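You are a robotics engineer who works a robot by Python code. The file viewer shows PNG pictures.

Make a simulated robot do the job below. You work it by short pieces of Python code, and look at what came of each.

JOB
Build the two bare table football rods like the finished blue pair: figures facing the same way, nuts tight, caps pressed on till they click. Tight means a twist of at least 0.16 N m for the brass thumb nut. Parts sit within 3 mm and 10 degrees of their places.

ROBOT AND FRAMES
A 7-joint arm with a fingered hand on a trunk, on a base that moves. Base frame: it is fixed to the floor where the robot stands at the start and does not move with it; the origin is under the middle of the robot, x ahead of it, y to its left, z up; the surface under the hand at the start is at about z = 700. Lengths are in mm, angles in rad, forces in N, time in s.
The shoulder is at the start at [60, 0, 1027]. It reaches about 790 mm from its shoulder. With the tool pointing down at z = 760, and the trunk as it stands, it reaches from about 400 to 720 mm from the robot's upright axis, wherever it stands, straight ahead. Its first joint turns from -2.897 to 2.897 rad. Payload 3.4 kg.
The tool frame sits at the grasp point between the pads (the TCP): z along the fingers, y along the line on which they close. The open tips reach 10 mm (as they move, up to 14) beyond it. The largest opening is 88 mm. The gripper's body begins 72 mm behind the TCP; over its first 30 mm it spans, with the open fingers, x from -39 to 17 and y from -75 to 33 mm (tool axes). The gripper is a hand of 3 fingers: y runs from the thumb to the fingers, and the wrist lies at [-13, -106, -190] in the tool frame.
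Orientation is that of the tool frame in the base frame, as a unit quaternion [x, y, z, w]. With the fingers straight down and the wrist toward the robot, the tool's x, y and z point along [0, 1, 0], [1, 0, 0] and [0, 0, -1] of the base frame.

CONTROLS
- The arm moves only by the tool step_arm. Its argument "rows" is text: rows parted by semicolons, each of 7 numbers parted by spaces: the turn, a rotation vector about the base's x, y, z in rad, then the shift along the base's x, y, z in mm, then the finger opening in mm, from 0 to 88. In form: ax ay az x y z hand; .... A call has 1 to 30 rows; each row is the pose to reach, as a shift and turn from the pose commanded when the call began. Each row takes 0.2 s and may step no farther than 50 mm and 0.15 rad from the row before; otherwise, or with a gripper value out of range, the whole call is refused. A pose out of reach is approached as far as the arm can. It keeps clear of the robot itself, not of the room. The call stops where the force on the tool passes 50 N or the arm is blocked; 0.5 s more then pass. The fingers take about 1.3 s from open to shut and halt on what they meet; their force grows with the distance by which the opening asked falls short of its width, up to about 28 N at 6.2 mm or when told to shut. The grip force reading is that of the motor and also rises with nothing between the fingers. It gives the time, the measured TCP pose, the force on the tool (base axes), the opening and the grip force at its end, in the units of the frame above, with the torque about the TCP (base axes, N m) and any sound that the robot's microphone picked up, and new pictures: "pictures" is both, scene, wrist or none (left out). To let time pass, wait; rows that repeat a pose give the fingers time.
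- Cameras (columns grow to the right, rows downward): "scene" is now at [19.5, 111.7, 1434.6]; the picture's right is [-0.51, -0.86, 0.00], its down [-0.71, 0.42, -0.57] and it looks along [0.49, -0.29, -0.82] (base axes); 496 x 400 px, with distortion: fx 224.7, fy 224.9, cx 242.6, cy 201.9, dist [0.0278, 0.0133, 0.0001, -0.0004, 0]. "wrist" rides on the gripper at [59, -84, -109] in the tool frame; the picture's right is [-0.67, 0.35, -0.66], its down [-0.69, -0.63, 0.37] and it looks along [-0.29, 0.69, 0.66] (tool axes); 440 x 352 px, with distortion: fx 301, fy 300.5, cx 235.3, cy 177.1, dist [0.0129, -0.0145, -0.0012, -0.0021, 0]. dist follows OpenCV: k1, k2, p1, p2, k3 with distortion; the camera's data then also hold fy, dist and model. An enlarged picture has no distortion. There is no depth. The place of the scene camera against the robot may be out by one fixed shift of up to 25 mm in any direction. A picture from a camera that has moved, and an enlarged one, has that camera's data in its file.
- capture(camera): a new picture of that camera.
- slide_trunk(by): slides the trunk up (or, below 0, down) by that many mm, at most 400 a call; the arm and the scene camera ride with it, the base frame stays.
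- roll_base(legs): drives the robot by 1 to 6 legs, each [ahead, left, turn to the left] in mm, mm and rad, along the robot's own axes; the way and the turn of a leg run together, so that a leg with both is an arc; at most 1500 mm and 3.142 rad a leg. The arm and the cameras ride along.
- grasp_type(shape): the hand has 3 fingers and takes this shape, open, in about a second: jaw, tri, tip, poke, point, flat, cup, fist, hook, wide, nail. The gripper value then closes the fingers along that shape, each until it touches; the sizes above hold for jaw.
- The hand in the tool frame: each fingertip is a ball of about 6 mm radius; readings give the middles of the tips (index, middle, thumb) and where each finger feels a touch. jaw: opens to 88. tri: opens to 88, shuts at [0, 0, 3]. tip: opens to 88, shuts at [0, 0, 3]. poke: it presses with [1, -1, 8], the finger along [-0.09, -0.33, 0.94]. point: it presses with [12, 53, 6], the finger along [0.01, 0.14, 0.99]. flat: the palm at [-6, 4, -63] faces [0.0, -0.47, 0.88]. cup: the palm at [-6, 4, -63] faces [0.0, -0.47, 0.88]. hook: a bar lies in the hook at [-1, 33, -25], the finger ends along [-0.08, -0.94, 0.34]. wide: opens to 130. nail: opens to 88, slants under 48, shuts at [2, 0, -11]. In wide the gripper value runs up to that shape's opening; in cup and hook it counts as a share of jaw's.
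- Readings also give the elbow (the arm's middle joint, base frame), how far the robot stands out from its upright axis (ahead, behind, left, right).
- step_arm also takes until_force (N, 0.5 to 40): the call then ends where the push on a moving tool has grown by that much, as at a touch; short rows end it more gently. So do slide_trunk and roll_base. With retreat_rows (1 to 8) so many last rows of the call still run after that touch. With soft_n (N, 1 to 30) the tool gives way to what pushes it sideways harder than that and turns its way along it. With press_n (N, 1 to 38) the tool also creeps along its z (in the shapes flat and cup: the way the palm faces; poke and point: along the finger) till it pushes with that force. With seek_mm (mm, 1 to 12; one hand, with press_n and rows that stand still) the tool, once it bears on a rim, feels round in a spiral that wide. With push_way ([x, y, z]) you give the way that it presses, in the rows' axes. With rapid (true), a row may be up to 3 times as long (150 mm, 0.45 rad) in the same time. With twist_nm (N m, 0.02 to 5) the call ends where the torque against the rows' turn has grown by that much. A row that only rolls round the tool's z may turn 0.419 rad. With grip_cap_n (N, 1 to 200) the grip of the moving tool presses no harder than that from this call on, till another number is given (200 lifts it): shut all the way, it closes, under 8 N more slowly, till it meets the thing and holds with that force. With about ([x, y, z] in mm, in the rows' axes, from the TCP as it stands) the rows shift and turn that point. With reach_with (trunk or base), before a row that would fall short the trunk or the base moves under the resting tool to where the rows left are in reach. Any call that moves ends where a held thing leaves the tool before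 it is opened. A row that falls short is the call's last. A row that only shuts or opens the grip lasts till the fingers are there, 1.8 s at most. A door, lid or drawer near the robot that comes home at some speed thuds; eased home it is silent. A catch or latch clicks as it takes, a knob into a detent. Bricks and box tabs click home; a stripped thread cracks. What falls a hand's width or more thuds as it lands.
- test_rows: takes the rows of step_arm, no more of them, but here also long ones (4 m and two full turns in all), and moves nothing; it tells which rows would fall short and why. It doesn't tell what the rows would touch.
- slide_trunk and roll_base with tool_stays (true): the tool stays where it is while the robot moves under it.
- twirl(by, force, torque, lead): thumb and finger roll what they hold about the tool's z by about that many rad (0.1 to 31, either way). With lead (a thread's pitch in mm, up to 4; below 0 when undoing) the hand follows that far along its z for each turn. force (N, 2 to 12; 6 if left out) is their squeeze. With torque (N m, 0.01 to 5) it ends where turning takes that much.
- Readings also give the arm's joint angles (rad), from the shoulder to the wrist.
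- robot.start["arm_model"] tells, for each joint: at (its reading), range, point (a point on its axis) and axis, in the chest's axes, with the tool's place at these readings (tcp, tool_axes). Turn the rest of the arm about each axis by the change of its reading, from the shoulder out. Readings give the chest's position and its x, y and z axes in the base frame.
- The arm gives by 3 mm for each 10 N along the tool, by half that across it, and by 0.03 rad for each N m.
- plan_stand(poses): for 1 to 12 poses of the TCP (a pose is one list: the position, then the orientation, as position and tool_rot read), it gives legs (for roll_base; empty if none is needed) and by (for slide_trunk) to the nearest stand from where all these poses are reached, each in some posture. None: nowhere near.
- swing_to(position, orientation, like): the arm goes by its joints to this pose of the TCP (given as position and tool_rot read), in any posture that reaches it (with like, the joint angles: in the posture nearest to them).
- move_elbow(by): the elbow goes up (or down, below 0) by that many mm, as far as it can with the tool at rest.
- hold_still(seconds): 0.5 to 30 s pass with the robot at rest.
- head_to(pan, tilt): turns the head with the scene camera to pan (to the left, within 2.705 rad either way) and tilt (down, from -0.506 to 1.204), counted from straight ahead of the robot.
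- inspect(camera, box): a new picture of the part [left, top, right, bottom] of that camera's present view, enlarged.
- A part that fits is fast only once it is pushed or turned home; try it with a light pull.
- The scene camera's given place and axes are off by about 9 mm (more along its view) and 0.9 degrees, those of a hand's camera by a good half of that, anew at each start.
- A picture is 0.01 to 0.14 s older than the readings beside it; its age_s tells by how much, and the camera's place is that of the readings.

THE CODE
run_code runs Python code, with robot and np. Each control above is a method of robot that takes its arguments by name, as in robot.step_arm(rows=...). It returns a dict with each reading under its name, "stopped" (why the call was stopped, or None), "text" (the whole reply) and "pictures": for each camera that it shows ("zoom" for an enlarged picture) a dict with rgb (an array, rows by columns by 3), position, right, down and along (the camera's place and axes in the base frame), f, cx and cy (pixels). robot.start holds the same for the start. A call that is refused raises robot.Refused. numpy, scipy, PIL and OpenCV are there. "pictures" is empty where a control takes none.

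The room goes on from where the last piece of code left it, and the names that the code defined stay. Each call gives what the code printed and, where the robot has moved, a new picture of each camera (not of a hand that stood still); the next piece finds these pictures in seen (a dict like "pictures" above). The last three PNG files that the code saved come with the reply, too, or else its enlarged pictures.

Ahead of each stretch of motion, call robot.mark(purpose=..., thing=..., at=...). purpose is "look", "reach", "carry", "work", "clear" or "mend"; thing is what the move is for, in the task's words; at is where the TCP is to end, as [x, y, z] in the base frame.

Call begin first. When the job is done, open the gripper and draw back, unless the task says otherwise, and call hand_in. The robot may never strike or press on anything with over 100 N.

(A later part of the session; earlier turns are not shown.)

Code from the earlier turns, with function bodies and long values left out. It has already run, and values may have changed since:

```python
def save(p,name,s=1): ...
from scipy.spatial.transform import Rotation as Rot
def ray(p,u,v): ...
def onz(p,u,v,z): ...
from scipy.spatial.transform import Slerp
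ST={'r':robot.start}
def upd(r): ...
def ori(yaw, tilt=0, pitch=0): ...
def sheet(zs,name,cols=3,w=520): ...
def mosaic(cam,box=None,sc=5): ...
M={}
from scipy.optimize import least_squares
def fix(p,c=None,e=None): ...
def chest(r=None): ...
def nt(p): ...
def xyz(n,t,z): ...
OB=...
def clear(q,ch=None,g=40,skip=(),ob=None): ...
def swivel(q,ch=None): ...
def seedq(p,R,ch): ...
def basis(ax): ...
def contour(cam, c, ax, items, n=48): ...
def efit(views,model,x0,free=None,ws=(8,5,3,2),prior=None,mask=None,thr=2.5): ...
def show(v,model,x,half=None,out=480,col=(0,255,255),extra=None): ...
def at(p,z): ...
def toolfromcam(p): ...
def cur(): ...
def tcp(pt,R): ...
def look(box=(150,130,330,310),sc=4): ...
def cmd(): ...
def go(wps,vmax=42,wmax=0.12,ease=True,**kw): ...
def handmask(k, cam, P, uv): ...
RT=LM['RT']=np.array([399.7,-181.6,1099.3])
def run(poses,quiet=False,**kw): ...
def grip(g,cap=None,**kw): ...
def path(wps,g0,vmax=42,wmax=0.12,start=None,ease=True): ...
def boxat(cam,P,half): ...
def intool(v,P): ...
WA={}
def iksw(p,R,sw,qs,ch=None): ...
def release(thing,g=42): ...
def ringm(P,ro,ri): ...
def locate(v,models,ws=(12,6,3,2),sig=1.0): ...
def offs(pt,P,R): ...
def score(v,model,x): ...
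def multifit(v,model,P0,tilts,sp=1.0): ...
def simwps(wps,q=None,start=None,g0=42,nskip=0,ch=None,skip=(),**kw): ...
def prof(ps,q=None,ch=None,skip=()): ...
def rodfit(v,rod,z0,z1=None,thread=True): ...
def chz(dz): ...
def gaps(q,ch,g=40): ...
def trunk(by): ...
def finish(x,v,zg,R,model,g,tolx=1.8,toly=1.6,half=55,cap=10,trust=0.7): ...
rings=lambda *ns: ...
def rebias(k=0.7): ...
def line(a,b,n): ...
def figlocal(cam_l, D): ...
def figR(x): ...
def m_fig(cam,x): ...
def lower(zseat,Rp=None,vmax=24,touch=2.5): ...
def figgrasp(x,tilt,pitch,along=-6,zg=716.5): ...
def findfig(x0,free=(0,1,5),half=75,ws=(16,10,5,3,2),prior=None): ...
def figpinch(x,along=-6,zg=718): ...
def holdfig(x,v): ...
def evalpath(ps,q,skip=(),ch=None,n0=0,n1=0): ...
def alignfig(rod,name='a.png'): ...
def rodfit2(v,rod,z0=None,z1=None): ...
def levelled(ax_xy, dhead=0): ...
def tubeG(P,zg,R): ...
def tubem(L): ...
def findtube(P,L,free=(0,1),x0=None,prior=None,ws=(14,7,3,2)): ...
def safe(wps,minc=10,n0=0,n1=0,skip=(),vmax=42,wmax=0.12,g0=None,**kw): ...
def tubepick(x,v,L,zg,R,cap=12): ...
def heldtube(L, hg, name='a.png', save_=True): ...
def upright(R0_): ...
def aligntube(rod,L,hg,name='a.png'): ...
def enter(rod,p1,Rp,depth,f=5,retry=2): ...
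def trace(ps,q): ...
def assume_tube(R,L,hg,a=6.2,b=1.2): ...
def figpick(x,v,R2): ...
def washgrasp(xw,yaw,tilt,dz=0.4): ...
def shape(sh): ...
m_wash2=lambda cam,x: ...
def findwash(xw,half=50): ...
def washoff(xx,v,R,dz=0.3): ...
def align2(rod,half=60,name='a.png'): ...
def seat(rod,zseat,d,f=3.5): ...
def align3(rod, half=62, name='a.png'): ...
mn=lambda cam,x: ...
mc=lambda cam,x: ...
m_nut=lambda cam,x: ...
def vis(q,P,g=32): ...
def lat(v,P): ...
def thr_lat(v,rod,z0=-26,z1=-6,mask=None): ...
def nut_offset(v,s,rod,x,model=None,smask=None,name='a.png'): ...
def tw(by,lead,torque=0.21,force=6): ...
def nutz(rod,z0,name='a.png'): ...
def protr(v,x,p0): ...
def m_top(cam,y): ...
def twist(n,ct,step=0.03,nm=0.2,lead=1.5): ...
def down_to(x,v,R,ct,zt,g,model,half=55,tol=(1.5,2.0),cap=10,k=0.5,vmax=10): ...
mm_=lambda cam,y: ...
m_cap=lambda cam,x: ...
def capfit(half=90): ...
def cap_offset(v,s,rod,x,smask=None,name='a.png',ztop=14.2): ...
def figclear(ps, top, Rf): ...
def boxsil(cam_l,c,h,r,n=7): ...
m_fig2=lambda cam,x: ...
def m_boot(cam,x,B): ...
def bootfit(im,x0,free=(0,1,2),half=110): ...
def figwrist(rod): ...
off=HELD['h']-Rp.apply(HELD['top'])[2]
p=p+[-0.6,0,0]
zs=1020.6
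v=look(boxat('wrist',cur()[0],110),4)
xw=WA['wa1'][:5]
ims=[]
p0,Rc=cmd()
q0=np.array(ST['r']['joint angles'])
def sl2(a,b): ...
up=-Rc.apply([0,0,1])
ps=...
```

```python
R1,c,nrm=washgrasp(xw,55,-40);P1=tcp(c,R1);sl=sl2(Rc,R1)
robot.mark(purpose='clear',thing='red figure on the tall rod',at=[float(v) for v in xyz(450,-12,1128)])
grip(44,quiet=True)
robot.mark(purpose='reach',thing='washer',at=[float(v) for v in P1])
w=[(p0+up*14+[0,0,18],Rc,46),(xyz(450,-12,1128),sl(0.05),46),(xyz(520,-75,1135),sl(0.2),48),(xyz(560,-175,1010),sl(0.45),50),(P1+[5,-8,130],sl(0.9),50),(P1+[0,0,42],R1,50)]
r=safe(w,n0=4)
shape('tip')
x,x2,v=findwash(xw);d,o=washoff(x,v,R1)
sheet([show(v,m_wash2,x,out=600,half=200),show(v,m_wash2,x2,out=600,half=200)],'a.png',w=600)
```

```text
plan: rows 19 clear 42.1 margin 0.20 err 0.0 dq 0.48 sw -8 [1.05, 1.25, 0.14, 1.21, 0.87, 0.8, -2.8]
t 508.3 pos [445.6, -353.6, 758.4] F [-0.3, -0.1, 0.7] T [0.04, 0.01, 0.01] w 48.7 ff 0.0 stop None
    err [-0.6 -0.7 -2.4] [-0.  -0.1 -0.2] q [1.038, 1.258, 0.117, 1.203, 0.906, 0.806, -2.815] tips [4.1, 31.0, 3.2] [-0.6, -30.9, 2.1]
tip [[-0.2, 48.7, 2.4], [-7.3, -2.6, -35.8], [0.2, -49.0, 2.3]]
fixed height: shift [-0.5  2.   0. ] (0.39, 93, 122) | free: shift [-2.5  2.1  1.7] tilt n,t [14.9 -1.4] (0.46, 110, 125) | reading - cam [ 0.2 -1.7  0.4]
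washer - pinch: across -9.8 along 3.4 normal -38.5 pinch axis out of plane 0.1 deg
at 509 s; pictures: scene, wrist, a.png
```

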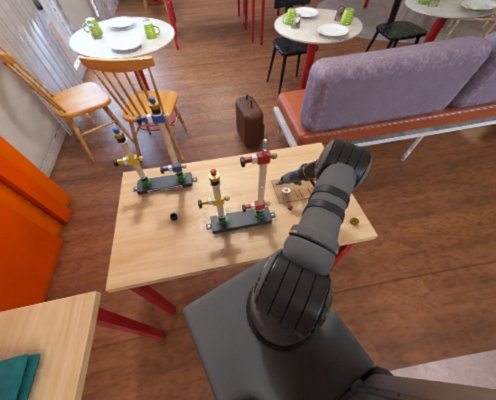

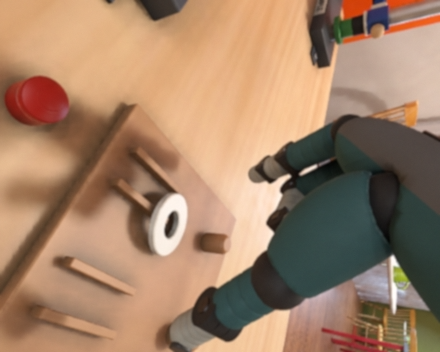

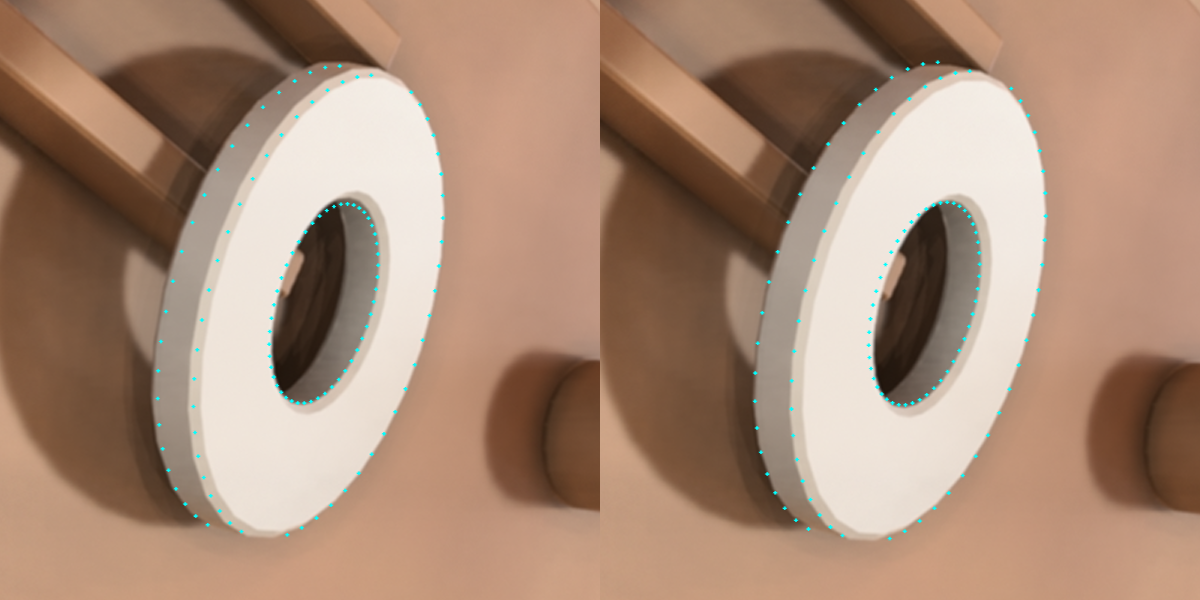

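```python
s=mosaic('scene',boxat('scene',xw[:3],27),6)
xs,es=efit([s],m_wash2,xw,free=[0,1],ws=(6,3,2));print('scene',xs[:3]-xw[:3],es)
xj,ej=efit([v,s],m_wash2,x,ws=(5,3,2),mask=handmask);print('joint',xj[:3]-xw[:3],np.degrees(xj[3:]),ej)
d,o=washoff(xj,v,R1,dz=0.6);e=cur()[0]-cmd()[0]
T=cmd()[0]+d+0.3*e;print(T,P1,e)
r=go([(T+[0,0,22],R1,56),(T+[0,0,5],R1,48)],vmax=10)
x,x2,v=findwash(xj);d,o=washoff(x,v,R1);d2,o2=washoff(x2,v,R1)
sheet([show(v,m_wash2,x,out=700,half=260),show(v,m_wash2,x2,out=700,half=260)],'a.png',w=700)
```

```text
scene [-0.   0.1  0. ] (0.23, 120, 122)
joint [-2.5  2.   1.7] [13.8 -6.2] (0.71, 231, 245)
washer - pinch: across -7.2 along 2.2 normal -37.1 pinch axis out of plane 0.4 deg
[ 444.3 -350.5  722.1] [ 446.1 -352.1  718.6] [-0.6 -0.8 -2.3]
t 511.6 pos [443.4, -349.1, 727.0] F [0.1, 0.1, 0.0] T [-0.03, -0.04, -0.03] w 48.4 ff 0.0 stop None
    err [-1.5  2.4 -0.3] [ 0.  -0.1 -0.2] q [1.045, 1.351, 0.131, 1.148, 0.911, 0.78, -2.852] tips [-0.1, 29.1, 3.9] [0.0, -29.7, 2.0]
fixed height: shift [-0.6  0.7  0. ] (0.32, 97, 122) | free: shift [-1.1  0.6  0.3] tilt n,t [14.8 -1.7] (0.23, 96, 125) | reading - cam [ 1.1 -1.9  0.4]
washer - pinch: across -3.6 along -1.1 normal -6.0 pinch axis out of plane 0.5 deg
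washer - pinch: across -3.2 along -1.5 normal -5.7 pinch axis out of plane -0.0 deg
at 512 s; pictures: scene, wrist, a.png
```

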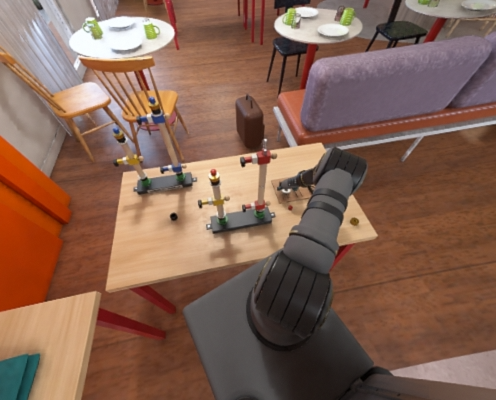

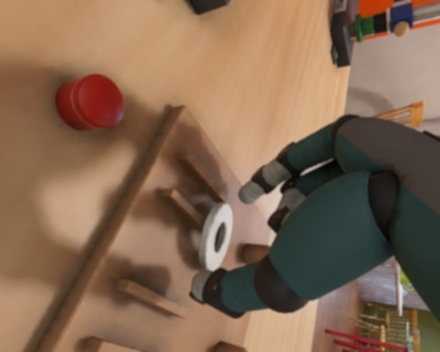

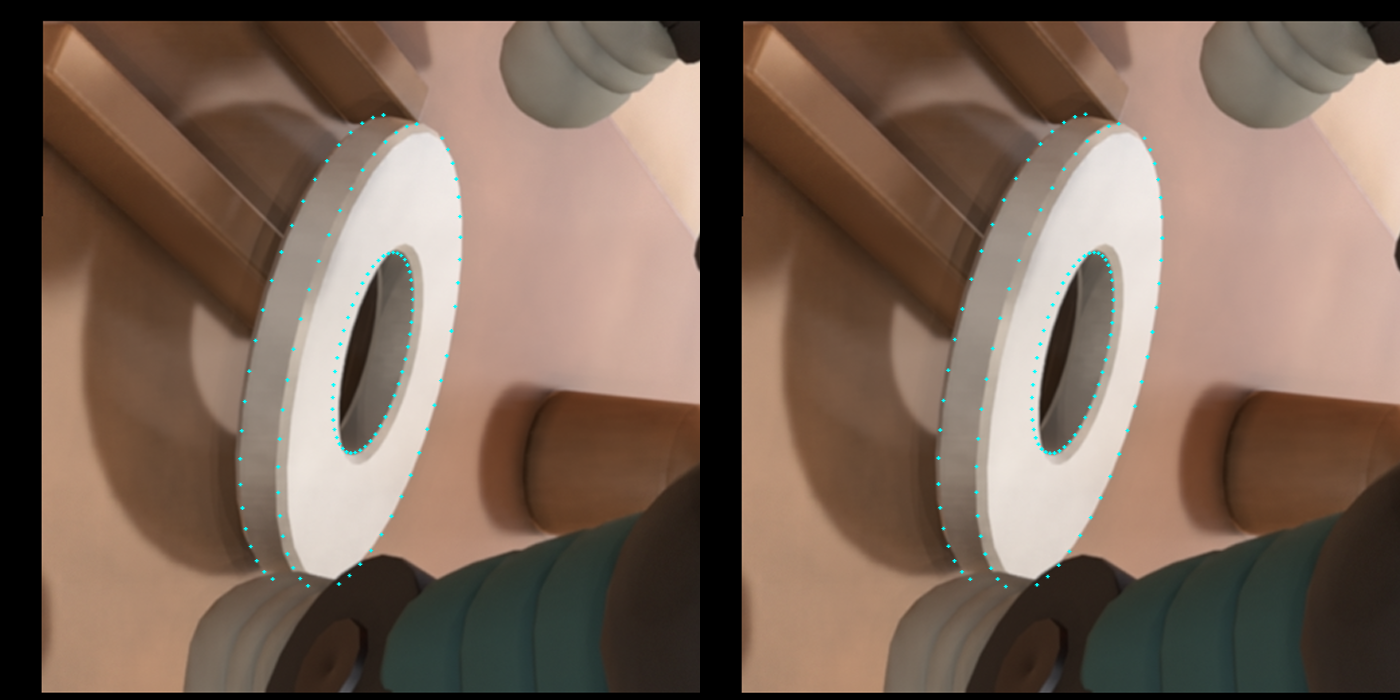

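```python
dd=(d+d2)/2;p,Rc=cmd()
r=run([(p+dd*[0.8,0.8,0.4],R1,48),(p+dd*[0.95,0.95,0.8],R1,48),(p+dd*0.95,R1,48)],until_force=3)
x,x2,v=findwash(x2);d,o=washoff(x,v,R1);d2,o2=washoff(x2,v,R1);print(ST['r']['fingertips'],ST['r'].get('touch'))
sheet([show(v,m_wash2,x,out=700,half=280),show(v,m_wash2,x2,out=700,half=280)],'a.png',w=700)
```

```text
t 512.6 pos [445.3, -352.4, 721.2] F [0.5, -0.6, -0.1] T [0.01, 0.0, -0.03] w 48.3 ff 0.1 stop None
    err [-1.1  1.   0. ] [-0.  -0.1 -0.1] q [1.044, 1.382, 0.126, 1.105, 0.904, 0.794, -2.843] tips [-0.1, 29.1, 3.9] [0.0, -31.6, 1.8]
fixed height: shift [-0.3  0.   0. ] (0.36, 92, 122) | free: shift [ 0.5  0.1 -0.5] tilt n,t [14.7 -1.7] (0.27, 98, 125) | reading - cam [ 2.9 -1.3  0.5]
washer - pinch: across 0.8 along 1.3 normal -0.7 pinch axis out of plane -0.1 deg
washer - pinch: across 0.1 along 1.8 normal -1.0 pinch axis out of plane -0.1 deg
[[-0.1, 29.1, 3.9], [-7.0, -3.4, -39.0], [0.0, -31.6, 1.8]] None
at 513 s; pictures: scene, wrist, a.png
```

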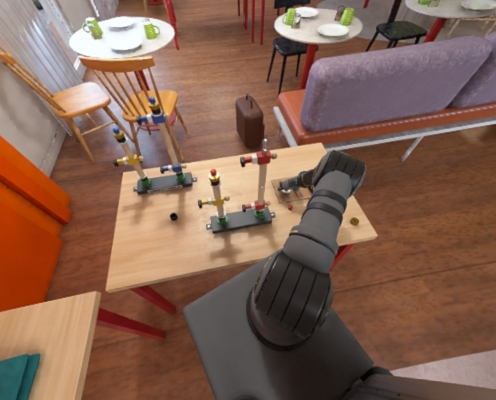

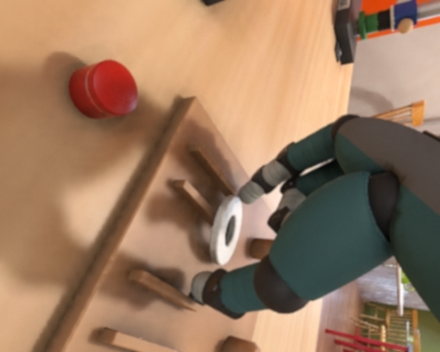

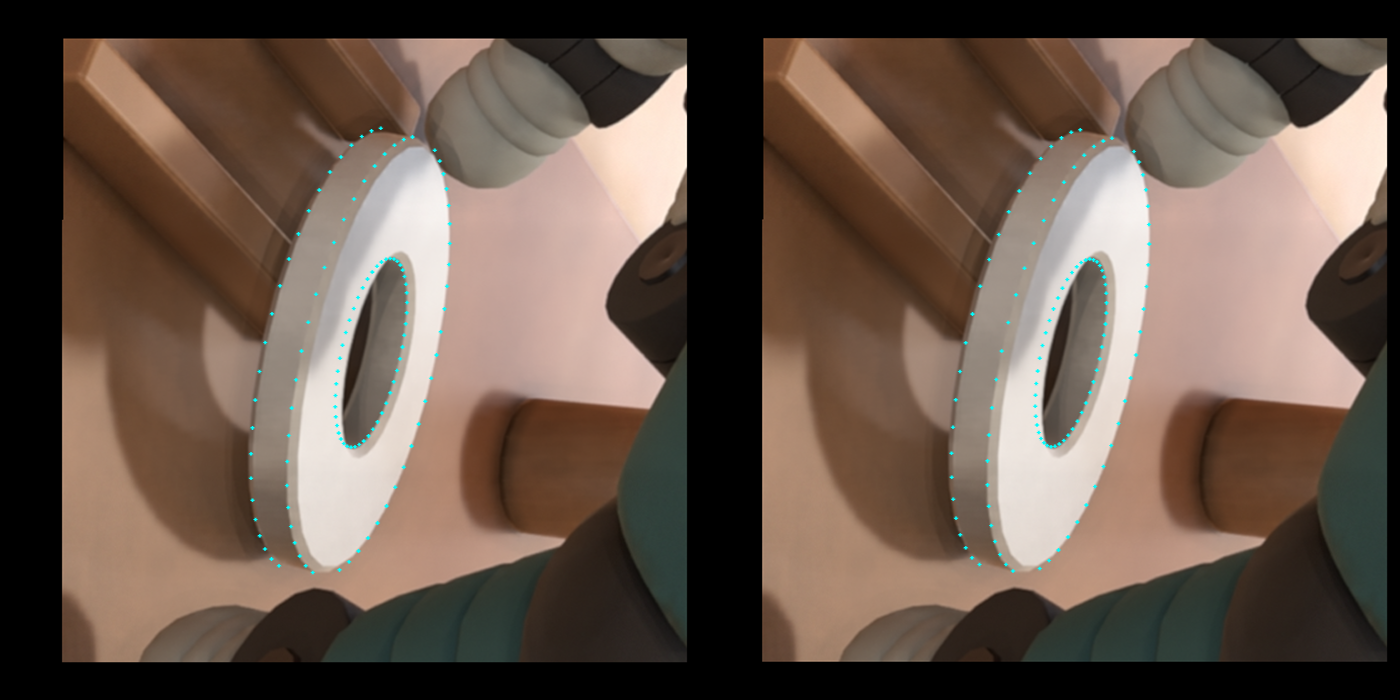

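```python
dd=(d+d2)/2+R1.apply([0,0.4,0]);p,Rc=cmd()
r=run([(p+dd,R1,48)]);r=grip(0,cap=8);print(r['fingertips'])
x,x2,v=findwash(x2);d2,o2=washoff(x2,v,R1)
save(show(v,m_wash2,x2,out=700,half=280),'a.png')
```

```text
t 513.1 pos [444.0, -350.8, 720.9] F [0.6, 0.8, 0.7] T [-0.01, -0.01, -0.04] w 48.3 ff 0.1 stop None
    err [-1.6  0.1  0.6] [-0.  -0.1 -0.1] q [1.045, 1.379, 0.127, 1.117, 0.906, 0.787, -2.848] tips [-0.1, 29.1, 3.9] [0.0, -31.6, 1.8]
t 514.6 pos [444.1, -350.7, 721.1] F [0.3, 0.5, 0.4] T [-0.02, 0.0, 0.01] w 23.2 ff 5.2 stop None
    ['mean force: [0.1, 0.02, 0.45]', 'touch: [-, -, [3.4, -10.3, 4.7]]']
    err [-1.5  0.2  0.8] [-0.  -0.1 -0.1] q [1.045, 1.377, 0.129, 1.119, 0.906, 0.785, -2.848] tips [1.0, 10.7, 0.7] [0.9, -13.5, 1.6]
[[1.0, 10.7, 0.7], [-7.3, -2.4, -41.6], [0.9, -13.5, 1.6]]
fixed height: shift [-1.8 -1.5  0. ] (0.18, 16, 122) | free: shift [-4.7 -2.3  1.2] tilt n,t [16.1 -0. ] (0.25, 20, 125) | reading - cam [ 0.3 -0.3  0.3]
washer - pinch: across 3.4 along -4.2 normal -1.2 pinch axis out of plane 1.9 deg
at 515 s; pictures: scene, wrist, a.png
```

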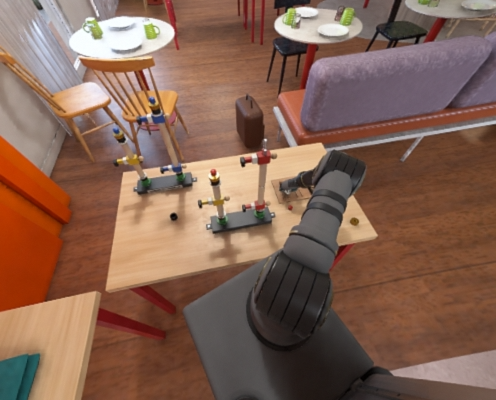

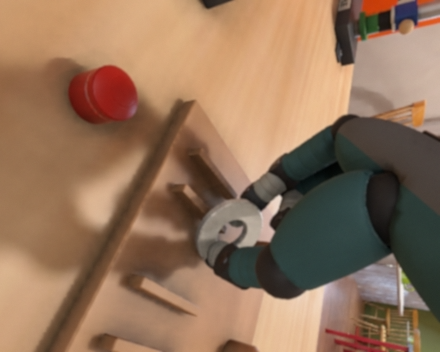

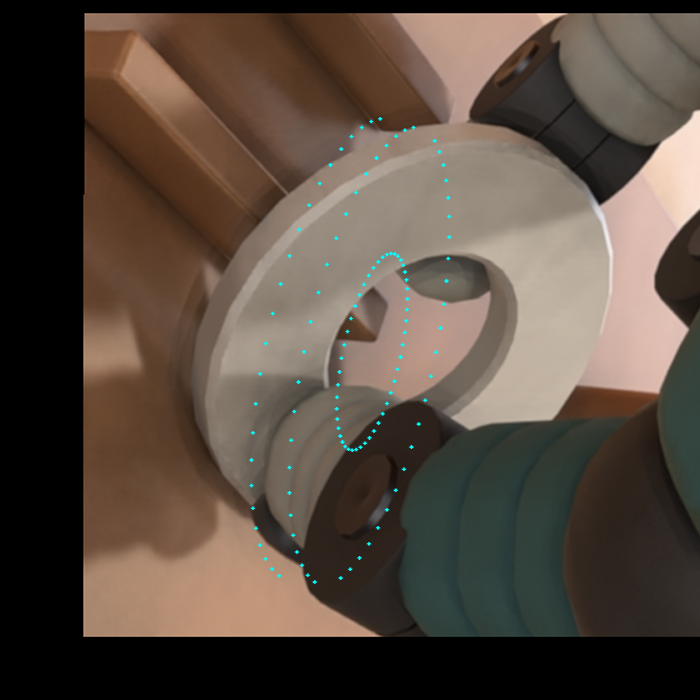

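```python
r=upd(robot.hold_still(seconds=0.5));print(r['text'])
v=look(boxat('wrist',xw[:3],75),5);s=mosaic('scene',boxat('scene',xw[:3],27),6)
sheet([v,s],'a.png',w=780)
```

```text
t: 515.1
position: [443.8, -351.7, 720.9]
tool_rot: [0.288, 0.933, -0.084, 0.198]
force: [0.4, -0.5, 0.0]
mean force: [0.08, -0.16, 0.84]
wrist_torque: [0.0, -0.04, 0.02]
width: 15.9
finger_force: 3.9
shape: tip
fingertips: [[1.4, 8.9, 1.8], [-6.9, -2.4, -45.7], [-0.3, -13.6, 2.0]]
touch: [-, -, [2.5, -9.1, 4.6]]
joint angles: [1.044, 1.377, 0.129, 1.121, 0.908, 0.784, -2.85]
elbow: [196.5, -226.3, 1130.1]
trunk travel left (down, up): [-584.0, 6.0]
robot x, y, heading: [0.3, -2.5, -0.004]
stands out: [468.0, 245.0, 237.0, 443.0]
chest position: [-0.8, -0.0, 1110.4]
chest axes: [[1.0, 0.0, 0.0003], [0.0, 1.0, 0.0003], [-0.0003, -0.0003, 1.0]]
head pan, tilt: [-0.536, 0.97]
Traceback (most recent call last):
  File "code178", line 2, in <module>
    v=look(boxat('wrist',xw[:3],75),5);s=mosaic('scene',boxat('scene',xw[:3],27),6)
           ~~~~~^^^^^^^^^^^^^^^^^^^
  File "code31", line 52, in boxat
    p=dict(ST['r']['pictures']['wrist'] if cam=='wrist' else robot.capture(camera='scene')['pictures']['scene'],cam=cam);u=proj(fix(p),P);return (u[0]-half,u[1]-half,u[0]+half,u[1]+half)
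           ~~~~~~~~~~~~~~~~~~~^^^^^^^^^
KeyError: 'wrist'
at 515 s; pictures: scene, wrist
```

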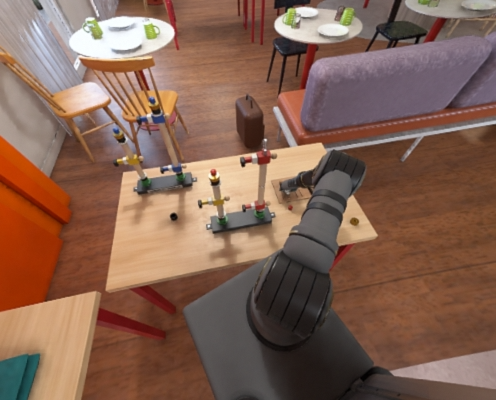

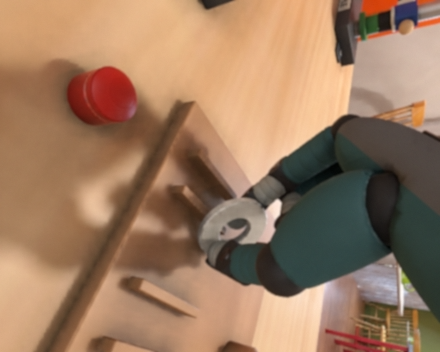

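```python
cur()
v=look(boxat('wrist',xw[:3],75),5);s=mosaic('scene',boxat('scene',xw[:3],27),6)
def m_washG(cam,x):
    # x: centre, normal as two angles
    n=np.array([np.sin(x[3])*np.cos(x[4]),np.sin(x[3])*np.sin(x[4]),np.cos(x[3])])
    if n@(cam['position']-x[:3])<0: n=-n
    return contour(cam,x[:3]+1.5*n,n,[('c',18.0,-0.4,'back'),('c',17.6,0,'front'),('c',7.9,-0.3,'all'),('c',18.0,-2.7,'front')])
best=[]
for th in (40,55,70):
    for ph in (-150,-120,-90):
        for dz in (4,8):
            x0=np.array([xw[0]-2,xw[1]+1,xw[2]+dz,np.radians(th),np.radians(ph)])
            xx,e=efit([v],m_washG,x0,ws=(30,18,10,5,2),mask=handmask);best.append((score(v,m_washG,xx),xx,e))
best.sort(key=lambda o:-o[0])
for b in best[:4]: print(round(b[0],1),b[1][:3],np.degrees(b[1][3:]),b[2])
xx=best[0][1];n=np.array([np.sin(xx[3])*np.cos(xx[4]),np.sin(xx[3])*np.sin(xx[4]),np.cos(xx[3])])
print('tool centre',intool(v,xx[:3]),'normal',toolfromcam(v)[1].inv().apply(n),'table normal',nt(n),'lowest',xx[2]-18*np.sin(xx[3]))
sheet([show(v,m_washG,xx,out=780,half=380),show(s,m_washG,xx,out=780,half=110)],'a.png',w=780)
```

```text
3.3 [ 447.6 -349.7  718.8] [  59.8 -175. ] (0.54, 28, 125)
3.3 [ 440.9 -350.6  723. ] [  62.3 -159.4] (0.44, 40, 125)
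2.9 [ 473.4 -348.3  711.7] [  47.6 -110.2] (0.14, 14, 125)
2.7 [ 438.  -349.9  724.6] [  53.  -127.9] (0.34, 42, 125)
tool centre [-3.9  2.   2.8] normal [ 0.4 -0.6 -0.7] table normal [-0.8 -0.4  0.5] lowest 703.2071970895666
at 515 s; pictures: a.png
```

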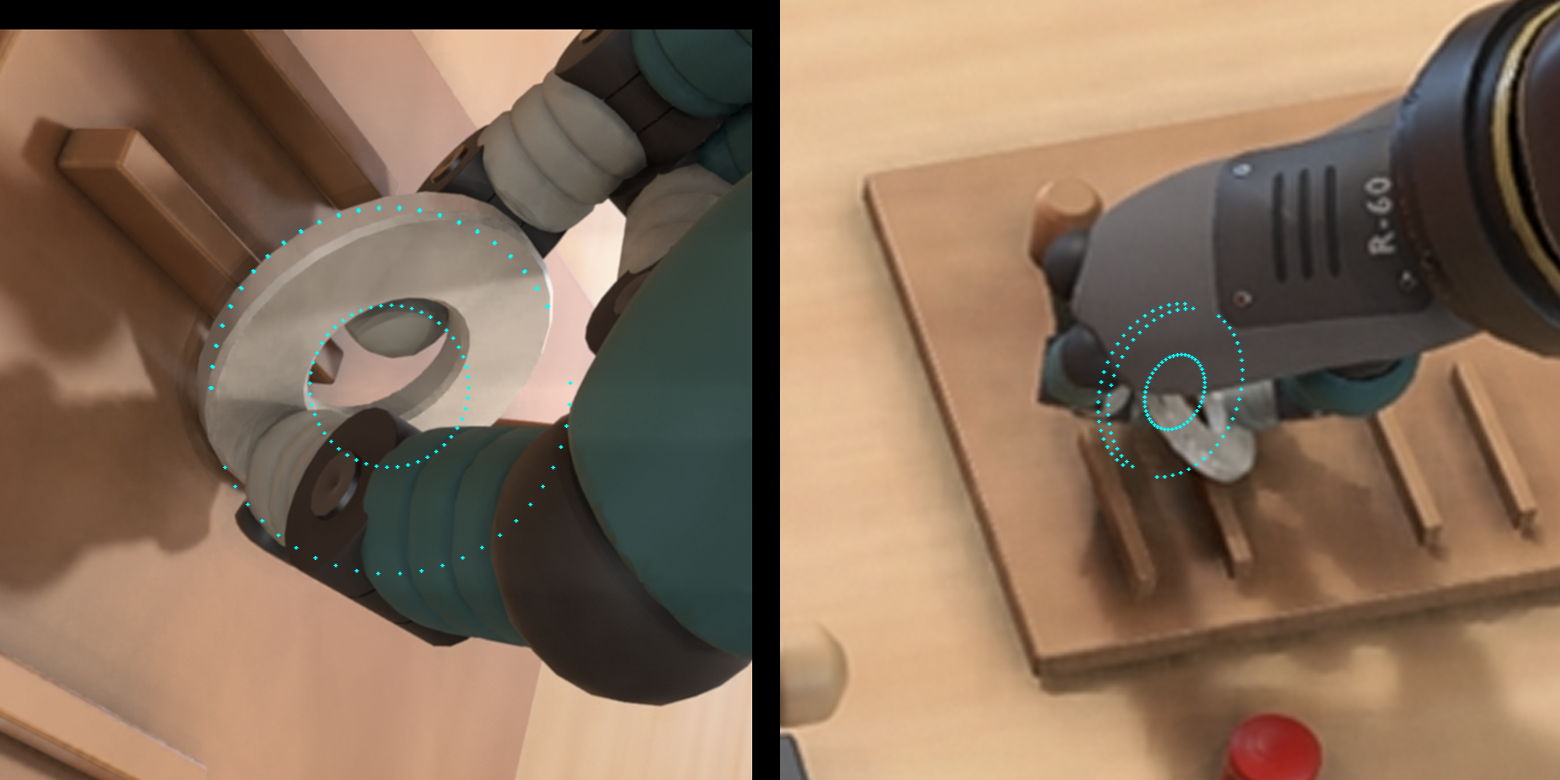

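```python
p,Rc=cmd()
robot.mark(purpose='mend',thing='washer',at=[float(v) for v in p])
r=run([(p,Rc,24),(p,Rc,34),(p,Rc,54)])
v=look(boxat('wrist',xw[:3],75),5);s=mosaic('scene',boxat('scene',xw[:3],27),6)
sheet([v,s],'a.png',w=780)
```

```text
t 517.1 pos [443.9, -351.6, 720.8] F [0.2, 0.2, -0.4] T [-0.05, -0.01, -0.01] w 53.5 ff 0.1 stop None
    ['mean force: [-0.23, -0.22, 0.1]']
    err [-2.2  0.7  0. ] [ 0.  -0.1 -0.1] q [1.044, 1.377, 0.129, 1.121, 0.908, 0.784, -2.85] tips [0.1, 32.0, 2.7] [0.2, -33.4, 2.9]
at 517 s; pictures: scene, wrist, a.png
```

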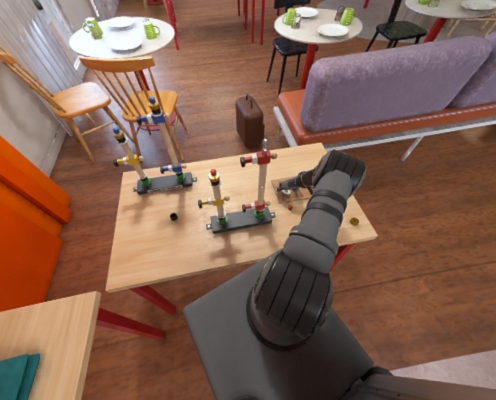

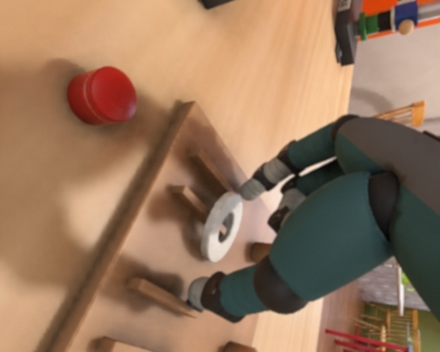

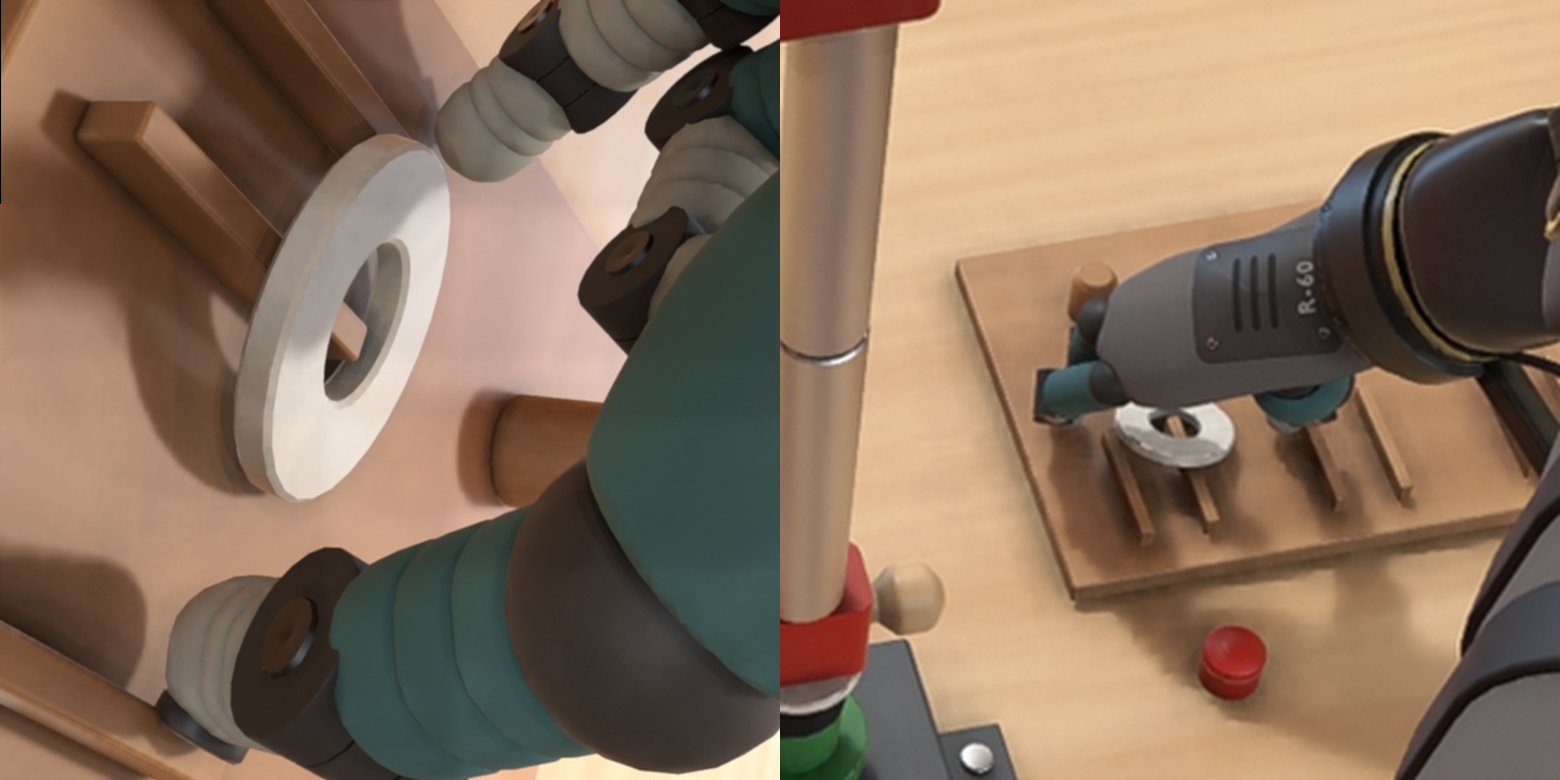

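```python
best=[]
for tn in (0,10,20):
    for tt in (-10,-20,-30):
        for dz in (-1,1):
            a=xyz(np.tan(np.radians(tn)),np.tan(np.radians(tt)),0)
            x0=np.array([xw[0]-3,xw[1]-1,xw[2]+dz,a[0],a[1]])
            xx,e=efit([v],m_wash2,x0,ws=(24,12,6,3,2),mask=handmask);best.append((score(v,m_wash2,xx),xx,e))
best.sort(key=lambda o:-o[0])
for b in best[:3]: print(round(b[0],1),b[1][:3],nt(b[1][:3]),np.degrees(np.arctan(nt(np.array([*b[1][3:],0]))[:2])),b[2])
xx=best[0][1];washoff(xx,v,R1)
xs,es=efit([s],m_wash2,xx,free=[0,1],ws=(6,3,2));print('scene',nt(xs[:3]),es)
tl=np.hypot(xx[3],xx[4]);print('tilt',np.degrees(np.arctan(tl)),'dir',np.degrees(np.arctan2(xx[4],xx[3])),'lowest',xx[2]-3*np.cos(np.arctan(tl))-18*np.sin(np.arctan(tl)))
# rail corners from the scene picture (780 px copy of the mosaic)
k=np.asarray(s['rgb']).shape[1]/780
for nm,(u,w_) in dict(Lfar=(326,433),Lnear=(365,529),Rfar=(392,419),Rnear=(431,519),R2far=(580,391),R2near=(624,486),L2near=(556,498)).items(): print(nm,nt(onz(fix(s),u*k,w_*k,716)))
sheet([show(v,m_wash2,xx,out=780,half=330),show(s,m_wash2,xs,out=780,half=90)],'a.png',w=780)
```

```text
2.7 [ 419.5 -355.5  732.3] [ 513.8 -196.   732.3] [ 25.5 -17.8] (0.33, 44, 125)
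2.5 [ 425.2 -356.5  727.9] [ 519.5 -195.   727.9] [ 23.9 -21.5] (0.37, 39, 125)
2.5 [ 441.1 -354.2  719.2] [ 533.7 -187.5  719.2] [25.1 -7.6] (0.36, 46, 125)
washer - pinch: across 20.7 along -19.3 normal 7.3 pinch axis out of plane -11.2 deg
scene [ 515.2 -199.2  732.3] (0.45, 89, 122)
tilt 29.899233780222644 dir -53.33313908090974 lowest 720.7431285772404
Lfar [ 533.7 -162.3  716. ]
Lnear [ 497.1 -163.   716. ]
Rfar [ 534.7 -183.3  716. ]
Rnear [ 496.5 -183.1  716. ]
R2far [ 533.  -242.1  716. ]
R2near [ 496.1 -242.7  716. ]
L2near [ 496.1 -221.6  716. ]
at 517 s; pictures: a.png
```

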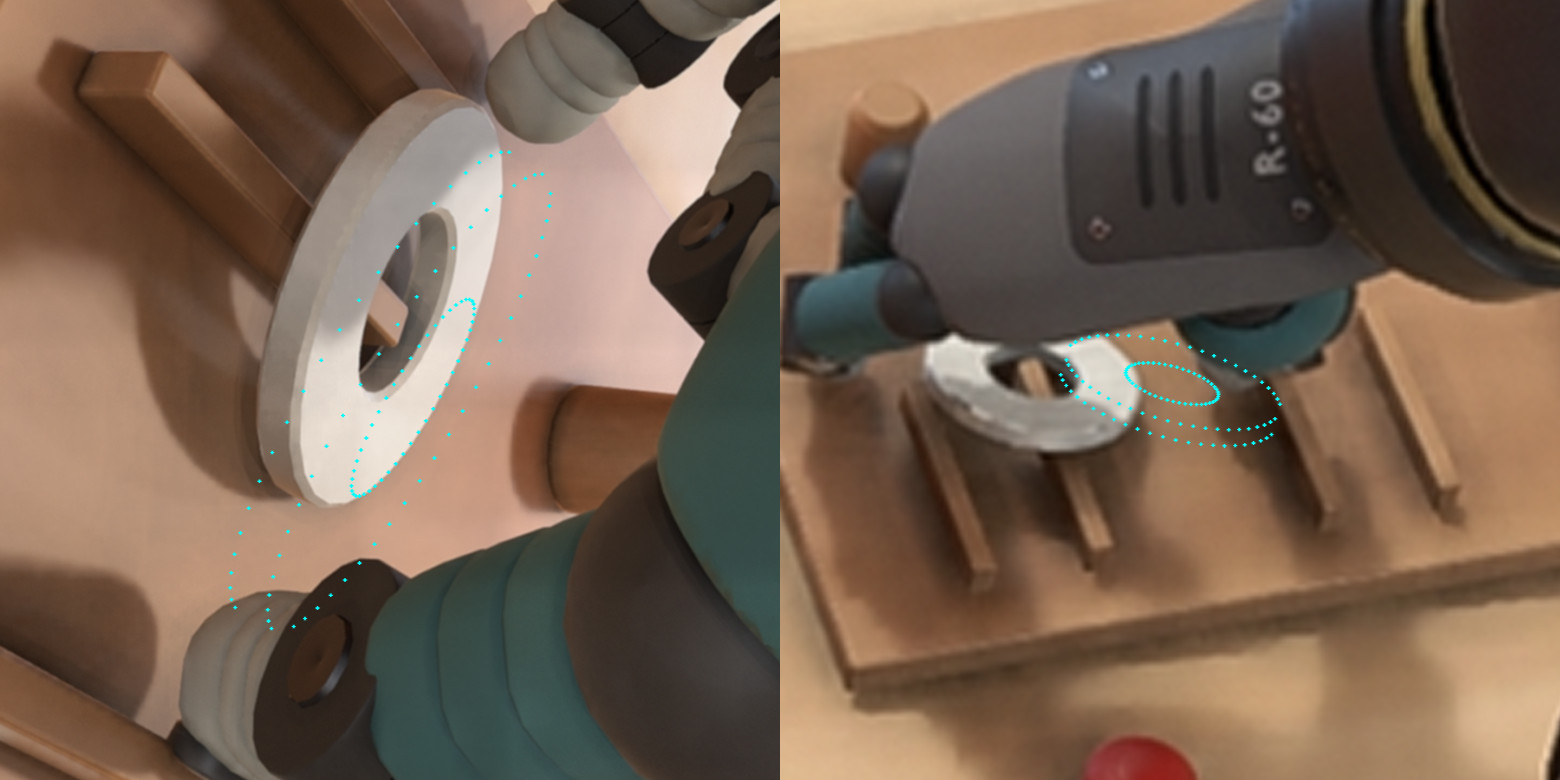

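```python
def circfit(sets,x0):
    def res(x):
        n=np.array([x[3],x[4],1]);n/=np.linalg.norm(n);o=[]
        for im,k,pts,rad in sets:
            for u,w_ in pts:
                a,d=ray(fix(im),u*k,w_*k);P=a+d*((x[:3]-a)@n)/(d@n);o.append(np.linalg.norm(P-x[:3])-rad)
        return np.array(o)
    s_=least_squares(res,x0);return s_.x,np.abs(s_.fun).mean()
kv=np.asarray(v['rgb']).shape[1]/780;ks=np.asarray(s['rgb']).shape[1]/780
sets=[(v,kv,[(400,152),(435,152),(450,205),(438,290),(405,390),(365,455),(320,495),(290,495),(275,455),(283,380),(310,280),(350,200)],17.7),(v,kv,[(385,242),(407,255),(410,300),(385,365),(345,400),(325,390),(325,345),(350,280)],8.2),(s,ks,[(334,415),(455,445),(400,461),(360,448),(435,412)],17.8)]
x0,er=circfit(sets,np.array([*xw[:3],0.1,-0.3]));print(x0,er)
def wrep(xx,e=None):
    tl=np.hypot(xx[3],xx[4]);print('n,t,z',nt(xx[:3]),'tilt %.1f dir(world) %.0f'%(np.degrees(np.arctan(tl)),np.degrees(np.arctan2(xx[4],xx[3]))),'lowest %.1f'%(xx[2]-3*np.cos(np.arctan(tl))-18*np.sin(np.arctan(tl))),e)
wrep(x0)
xx,e=efit([v],m_wash2,x0,ws=(6,3,2),mask=handmask);wrep(xx,e);washoff(xx,v,R1)
xs,es=efit([s],m_wash2,xx,free=[0,1],ws=(4,2));wrep(xs,es)
sheet([show(v,m_wash2,xx,out=780,half=260),show(s,m_wash2,xs,out=780,half=90)],'a.png',w=780)
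```

```text
[ 438.7 -347.2  718.7    0.2   -0.3] 0.575055527084575
n,t,z [ 529.1 -181.8  718.7] tilt 18.4 dir(world) -50 lowest 710.2 None
n,t,z [ 529.2 -181.7  718.6] tilt 18.8 dir(world) -49 lowest 710.0 (0.38, 93, 125)
washer - pinch: across 5.3 along -1.0 normal -1.3 pinch axis out of plane -6.8 deg
n,t,z [ 530.9 -182.8  718.6] tilt 18.8 dir(world) -49 lowest 710.0 (0.46, 106, 122)
at 517 s; pictures: a.png
```

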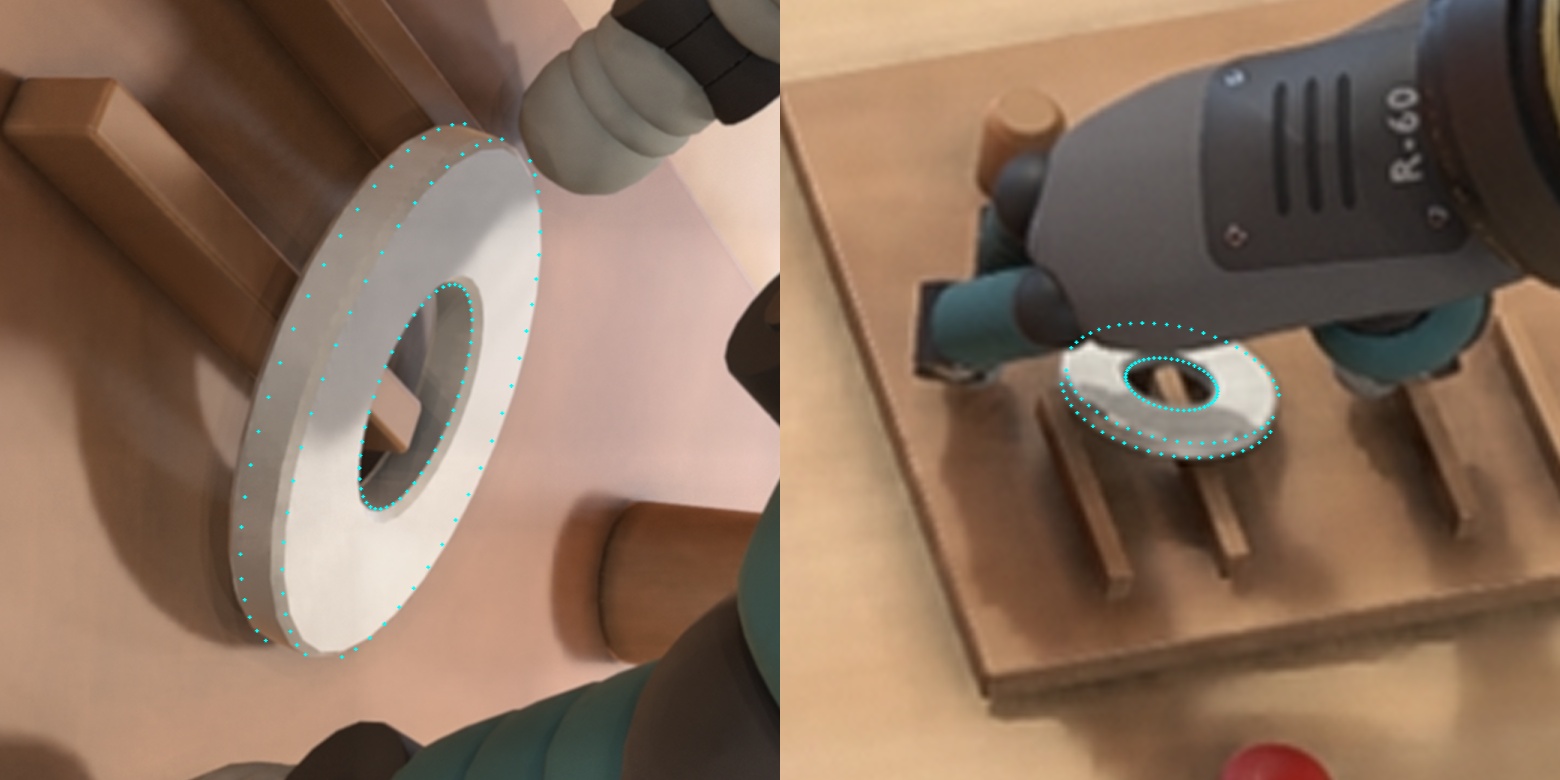

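```python
def tipball(v,c,r=6.0,n=40):
    cam=fix(v);d=c-cam['position'];d/=np.linalg.norm(d);e1,e2,_=basis(d);t=np.linspace(0,2*np.pi,n,endpoint=False)[:,None];return c+r*(np.cos(t)*e1+np.sin(t)*e2)
def tipshow(v,xx,out=900,half=330):
    pw,Rw=toolfromcam(v);tips=np.array(v['tips']);E=np.vstack([tipball(v,pw+Rw.apply(tips[k])) for k in (0,2)])
    nrm=np.array([xx[3],xx[4],1]);nrm/=np.linalg.norm(nrm);c=xx[:3]-1.5*nrm;yv=Rw.apply([0,1,0]);yv-=nrm*(yv@nrm);yv/=np.linalg.norm(yv)
    for k in (0,2): d=pw+Rw.apply(tips[k])-c;print('tip',k,'across %.1f along %.1f over mid-plane %.1f'%(d@np.cross(nrm,yv),d@yv,d@nrm))
    return show(v,m_wash2,xx,out=out,half=half,extra=np.vstack([E,c+np.linspace(-34,34,35)[:,None]*yv]))
save(tipshow(v,xx,half=420),'a.png')
q0=np.array(ST['r']['joint angles']);p,Rc=cmd()
for yaw,tilt in ((42,-40),(42,-36),(45,-40),(38,-38)):
    Rn,c,nrm=washgrasp(xx,yaw,tilt,dz=0);Pn=tcp(c,Rn)
    ps=path([((p+Pn)/2+[0,0,2],sl2(Rc,Rn)(0.5),50),(Pn,Rn,46)],54,vmax=5,wmax=0.06);q1,c_,mm,me,dq=evalpath(ps,q0);print(yaw,tilt,len(ps),c_,mm,me,dq,q1.round(2),swivel(q1),Pn-p)
```

```text
tip 0 across -5.2 along 32.9 over mid-plane -2.3
tip 2 across -5.3 along -32.0 over mid-plane 5.3
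42 -40 7 77.7 0.16401572900838168 0.014168456802485048 0.03865792682794078 [ 1.1  1.3  0.2  1.3  1.   0.7 -2.8] -10.684536558138992 [-7.8  4.7 -0.2]
42 -36 8 79.3 0.1706746793576963 0.01831688602941451 0.03849419659366715 [ 1.   1.3  0.1  1.2  1.   0.7 -2.6] -6.818886397013966 [-7.6  4.6 -0.1]
45 -40 7 78.3 0.16397966840070266 0.007984524388374587 0.027171069006376003 [ 1.1  1.3  0.2  1.2  1.   0.7 -2.8] -9.905717587034655 [-7.8  4.7 -0.2]
38 -38 9 79.3 0.1656818721272315 0.008289253617629482 0.03179933727976292 [ 1.1  1.3  0.2  1.3  1.1  0.6 -2.7] -9.603301611794242 [-7.6  4.8 -0.1]
at 517 s; pictures: a.png
```

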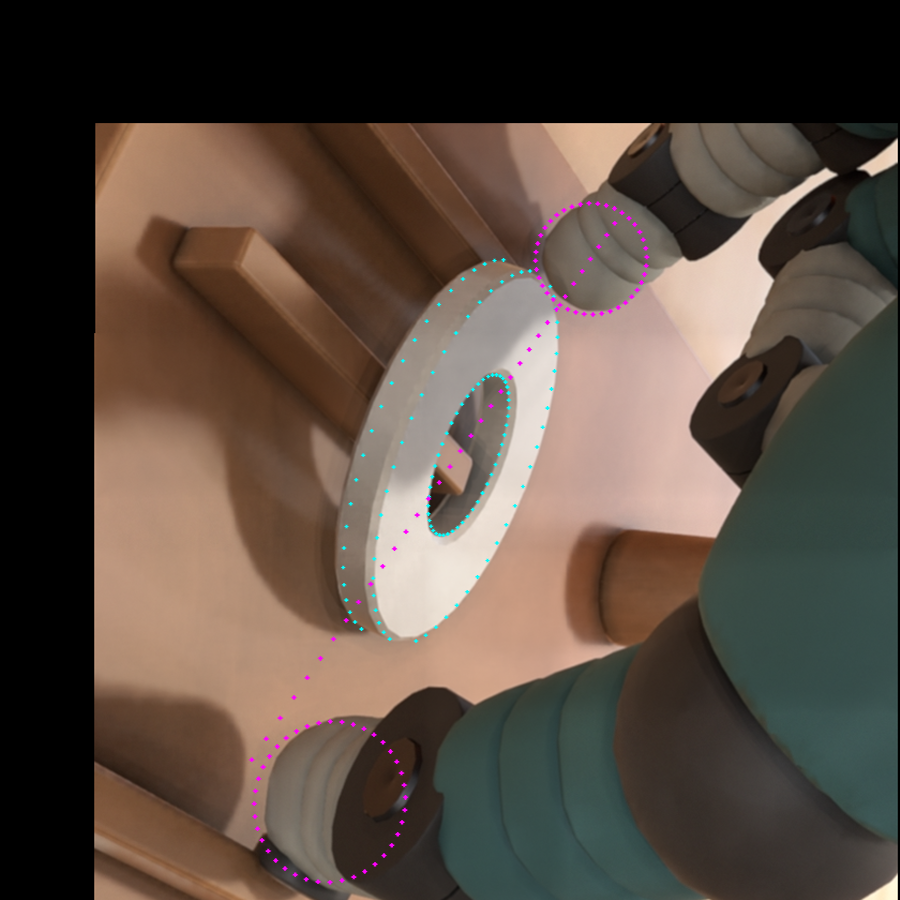

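```python
R1,c,nrm=washgrasp(xx,42,-38,dz=0);pw,Rw=toolfromcam(v);e=cur()[0]-cmd()[0]
Pn=cmd()[0]+(c-0.5*nrm-R1.apply([0,-0.8,2.7])-pw)+0.3*e;print(Pn,tcp(c,R1))
robot.mark(purpose='reach',thing='washer',at=[float(v_) for v_ in Pn])
p,Rc=cmd()
r=go([((p+Pn)/2+[0,0,2.5],sl2(Rc,R1)(0.6),48),(Pn,R1,46)],vmax=5,wmax=0.06,until_force=3)
v=look(boxat('wrist',xx[:3],75),5);x2,e=efit([v],m_wash2,xx,free=[0,1,2],ws=(12,6,3,2),mask=handmask,prior=lambda y:(y[:3]-xx[:3])/2);x2,e=efit([v],m_wash2,x2,ws=(4,2),mask=handmask);wrep(x2,e);washoff(x2,v,R1,dz=0)
save(tipshow(v,x2,half=380),'a.png')
```

```text
[ 440.4 -347.6  719.9] [ 437.8 -346.1  720. ]
t 519.2 pos [438.1, -346.5, 719.2] F [0.3, 0.2, -0.7] T [-0.05, -0.03, 0.02] w 46.7 ff 0.0 stop None
    err [-2.4  1.2 -1. ] [-0.1  0.1 -0. ] q [1.058, 1.337, 0.145, 1.213, 0.997, 0.686, -2.704] tips [-0.5, 29.9, 2.5] [-0.3, -30.1, 3.1]
n,t,z [ 539.6 -178.5  711.1] tilt 18.2 dir(world) -43 lowest 702.7 (0.58, 56, 125)
washer - pinch: across -9.1 along 7.6 normal -3.4 pinch axis out of plane 1.7 deg
tip 0 across 8.8 along 22.2 over mid-plane 4.8
tip 2 across 8.6 along -37.8 over mid-plane 2.4
at 519 s; pictures: scene, wrist, a.png
```

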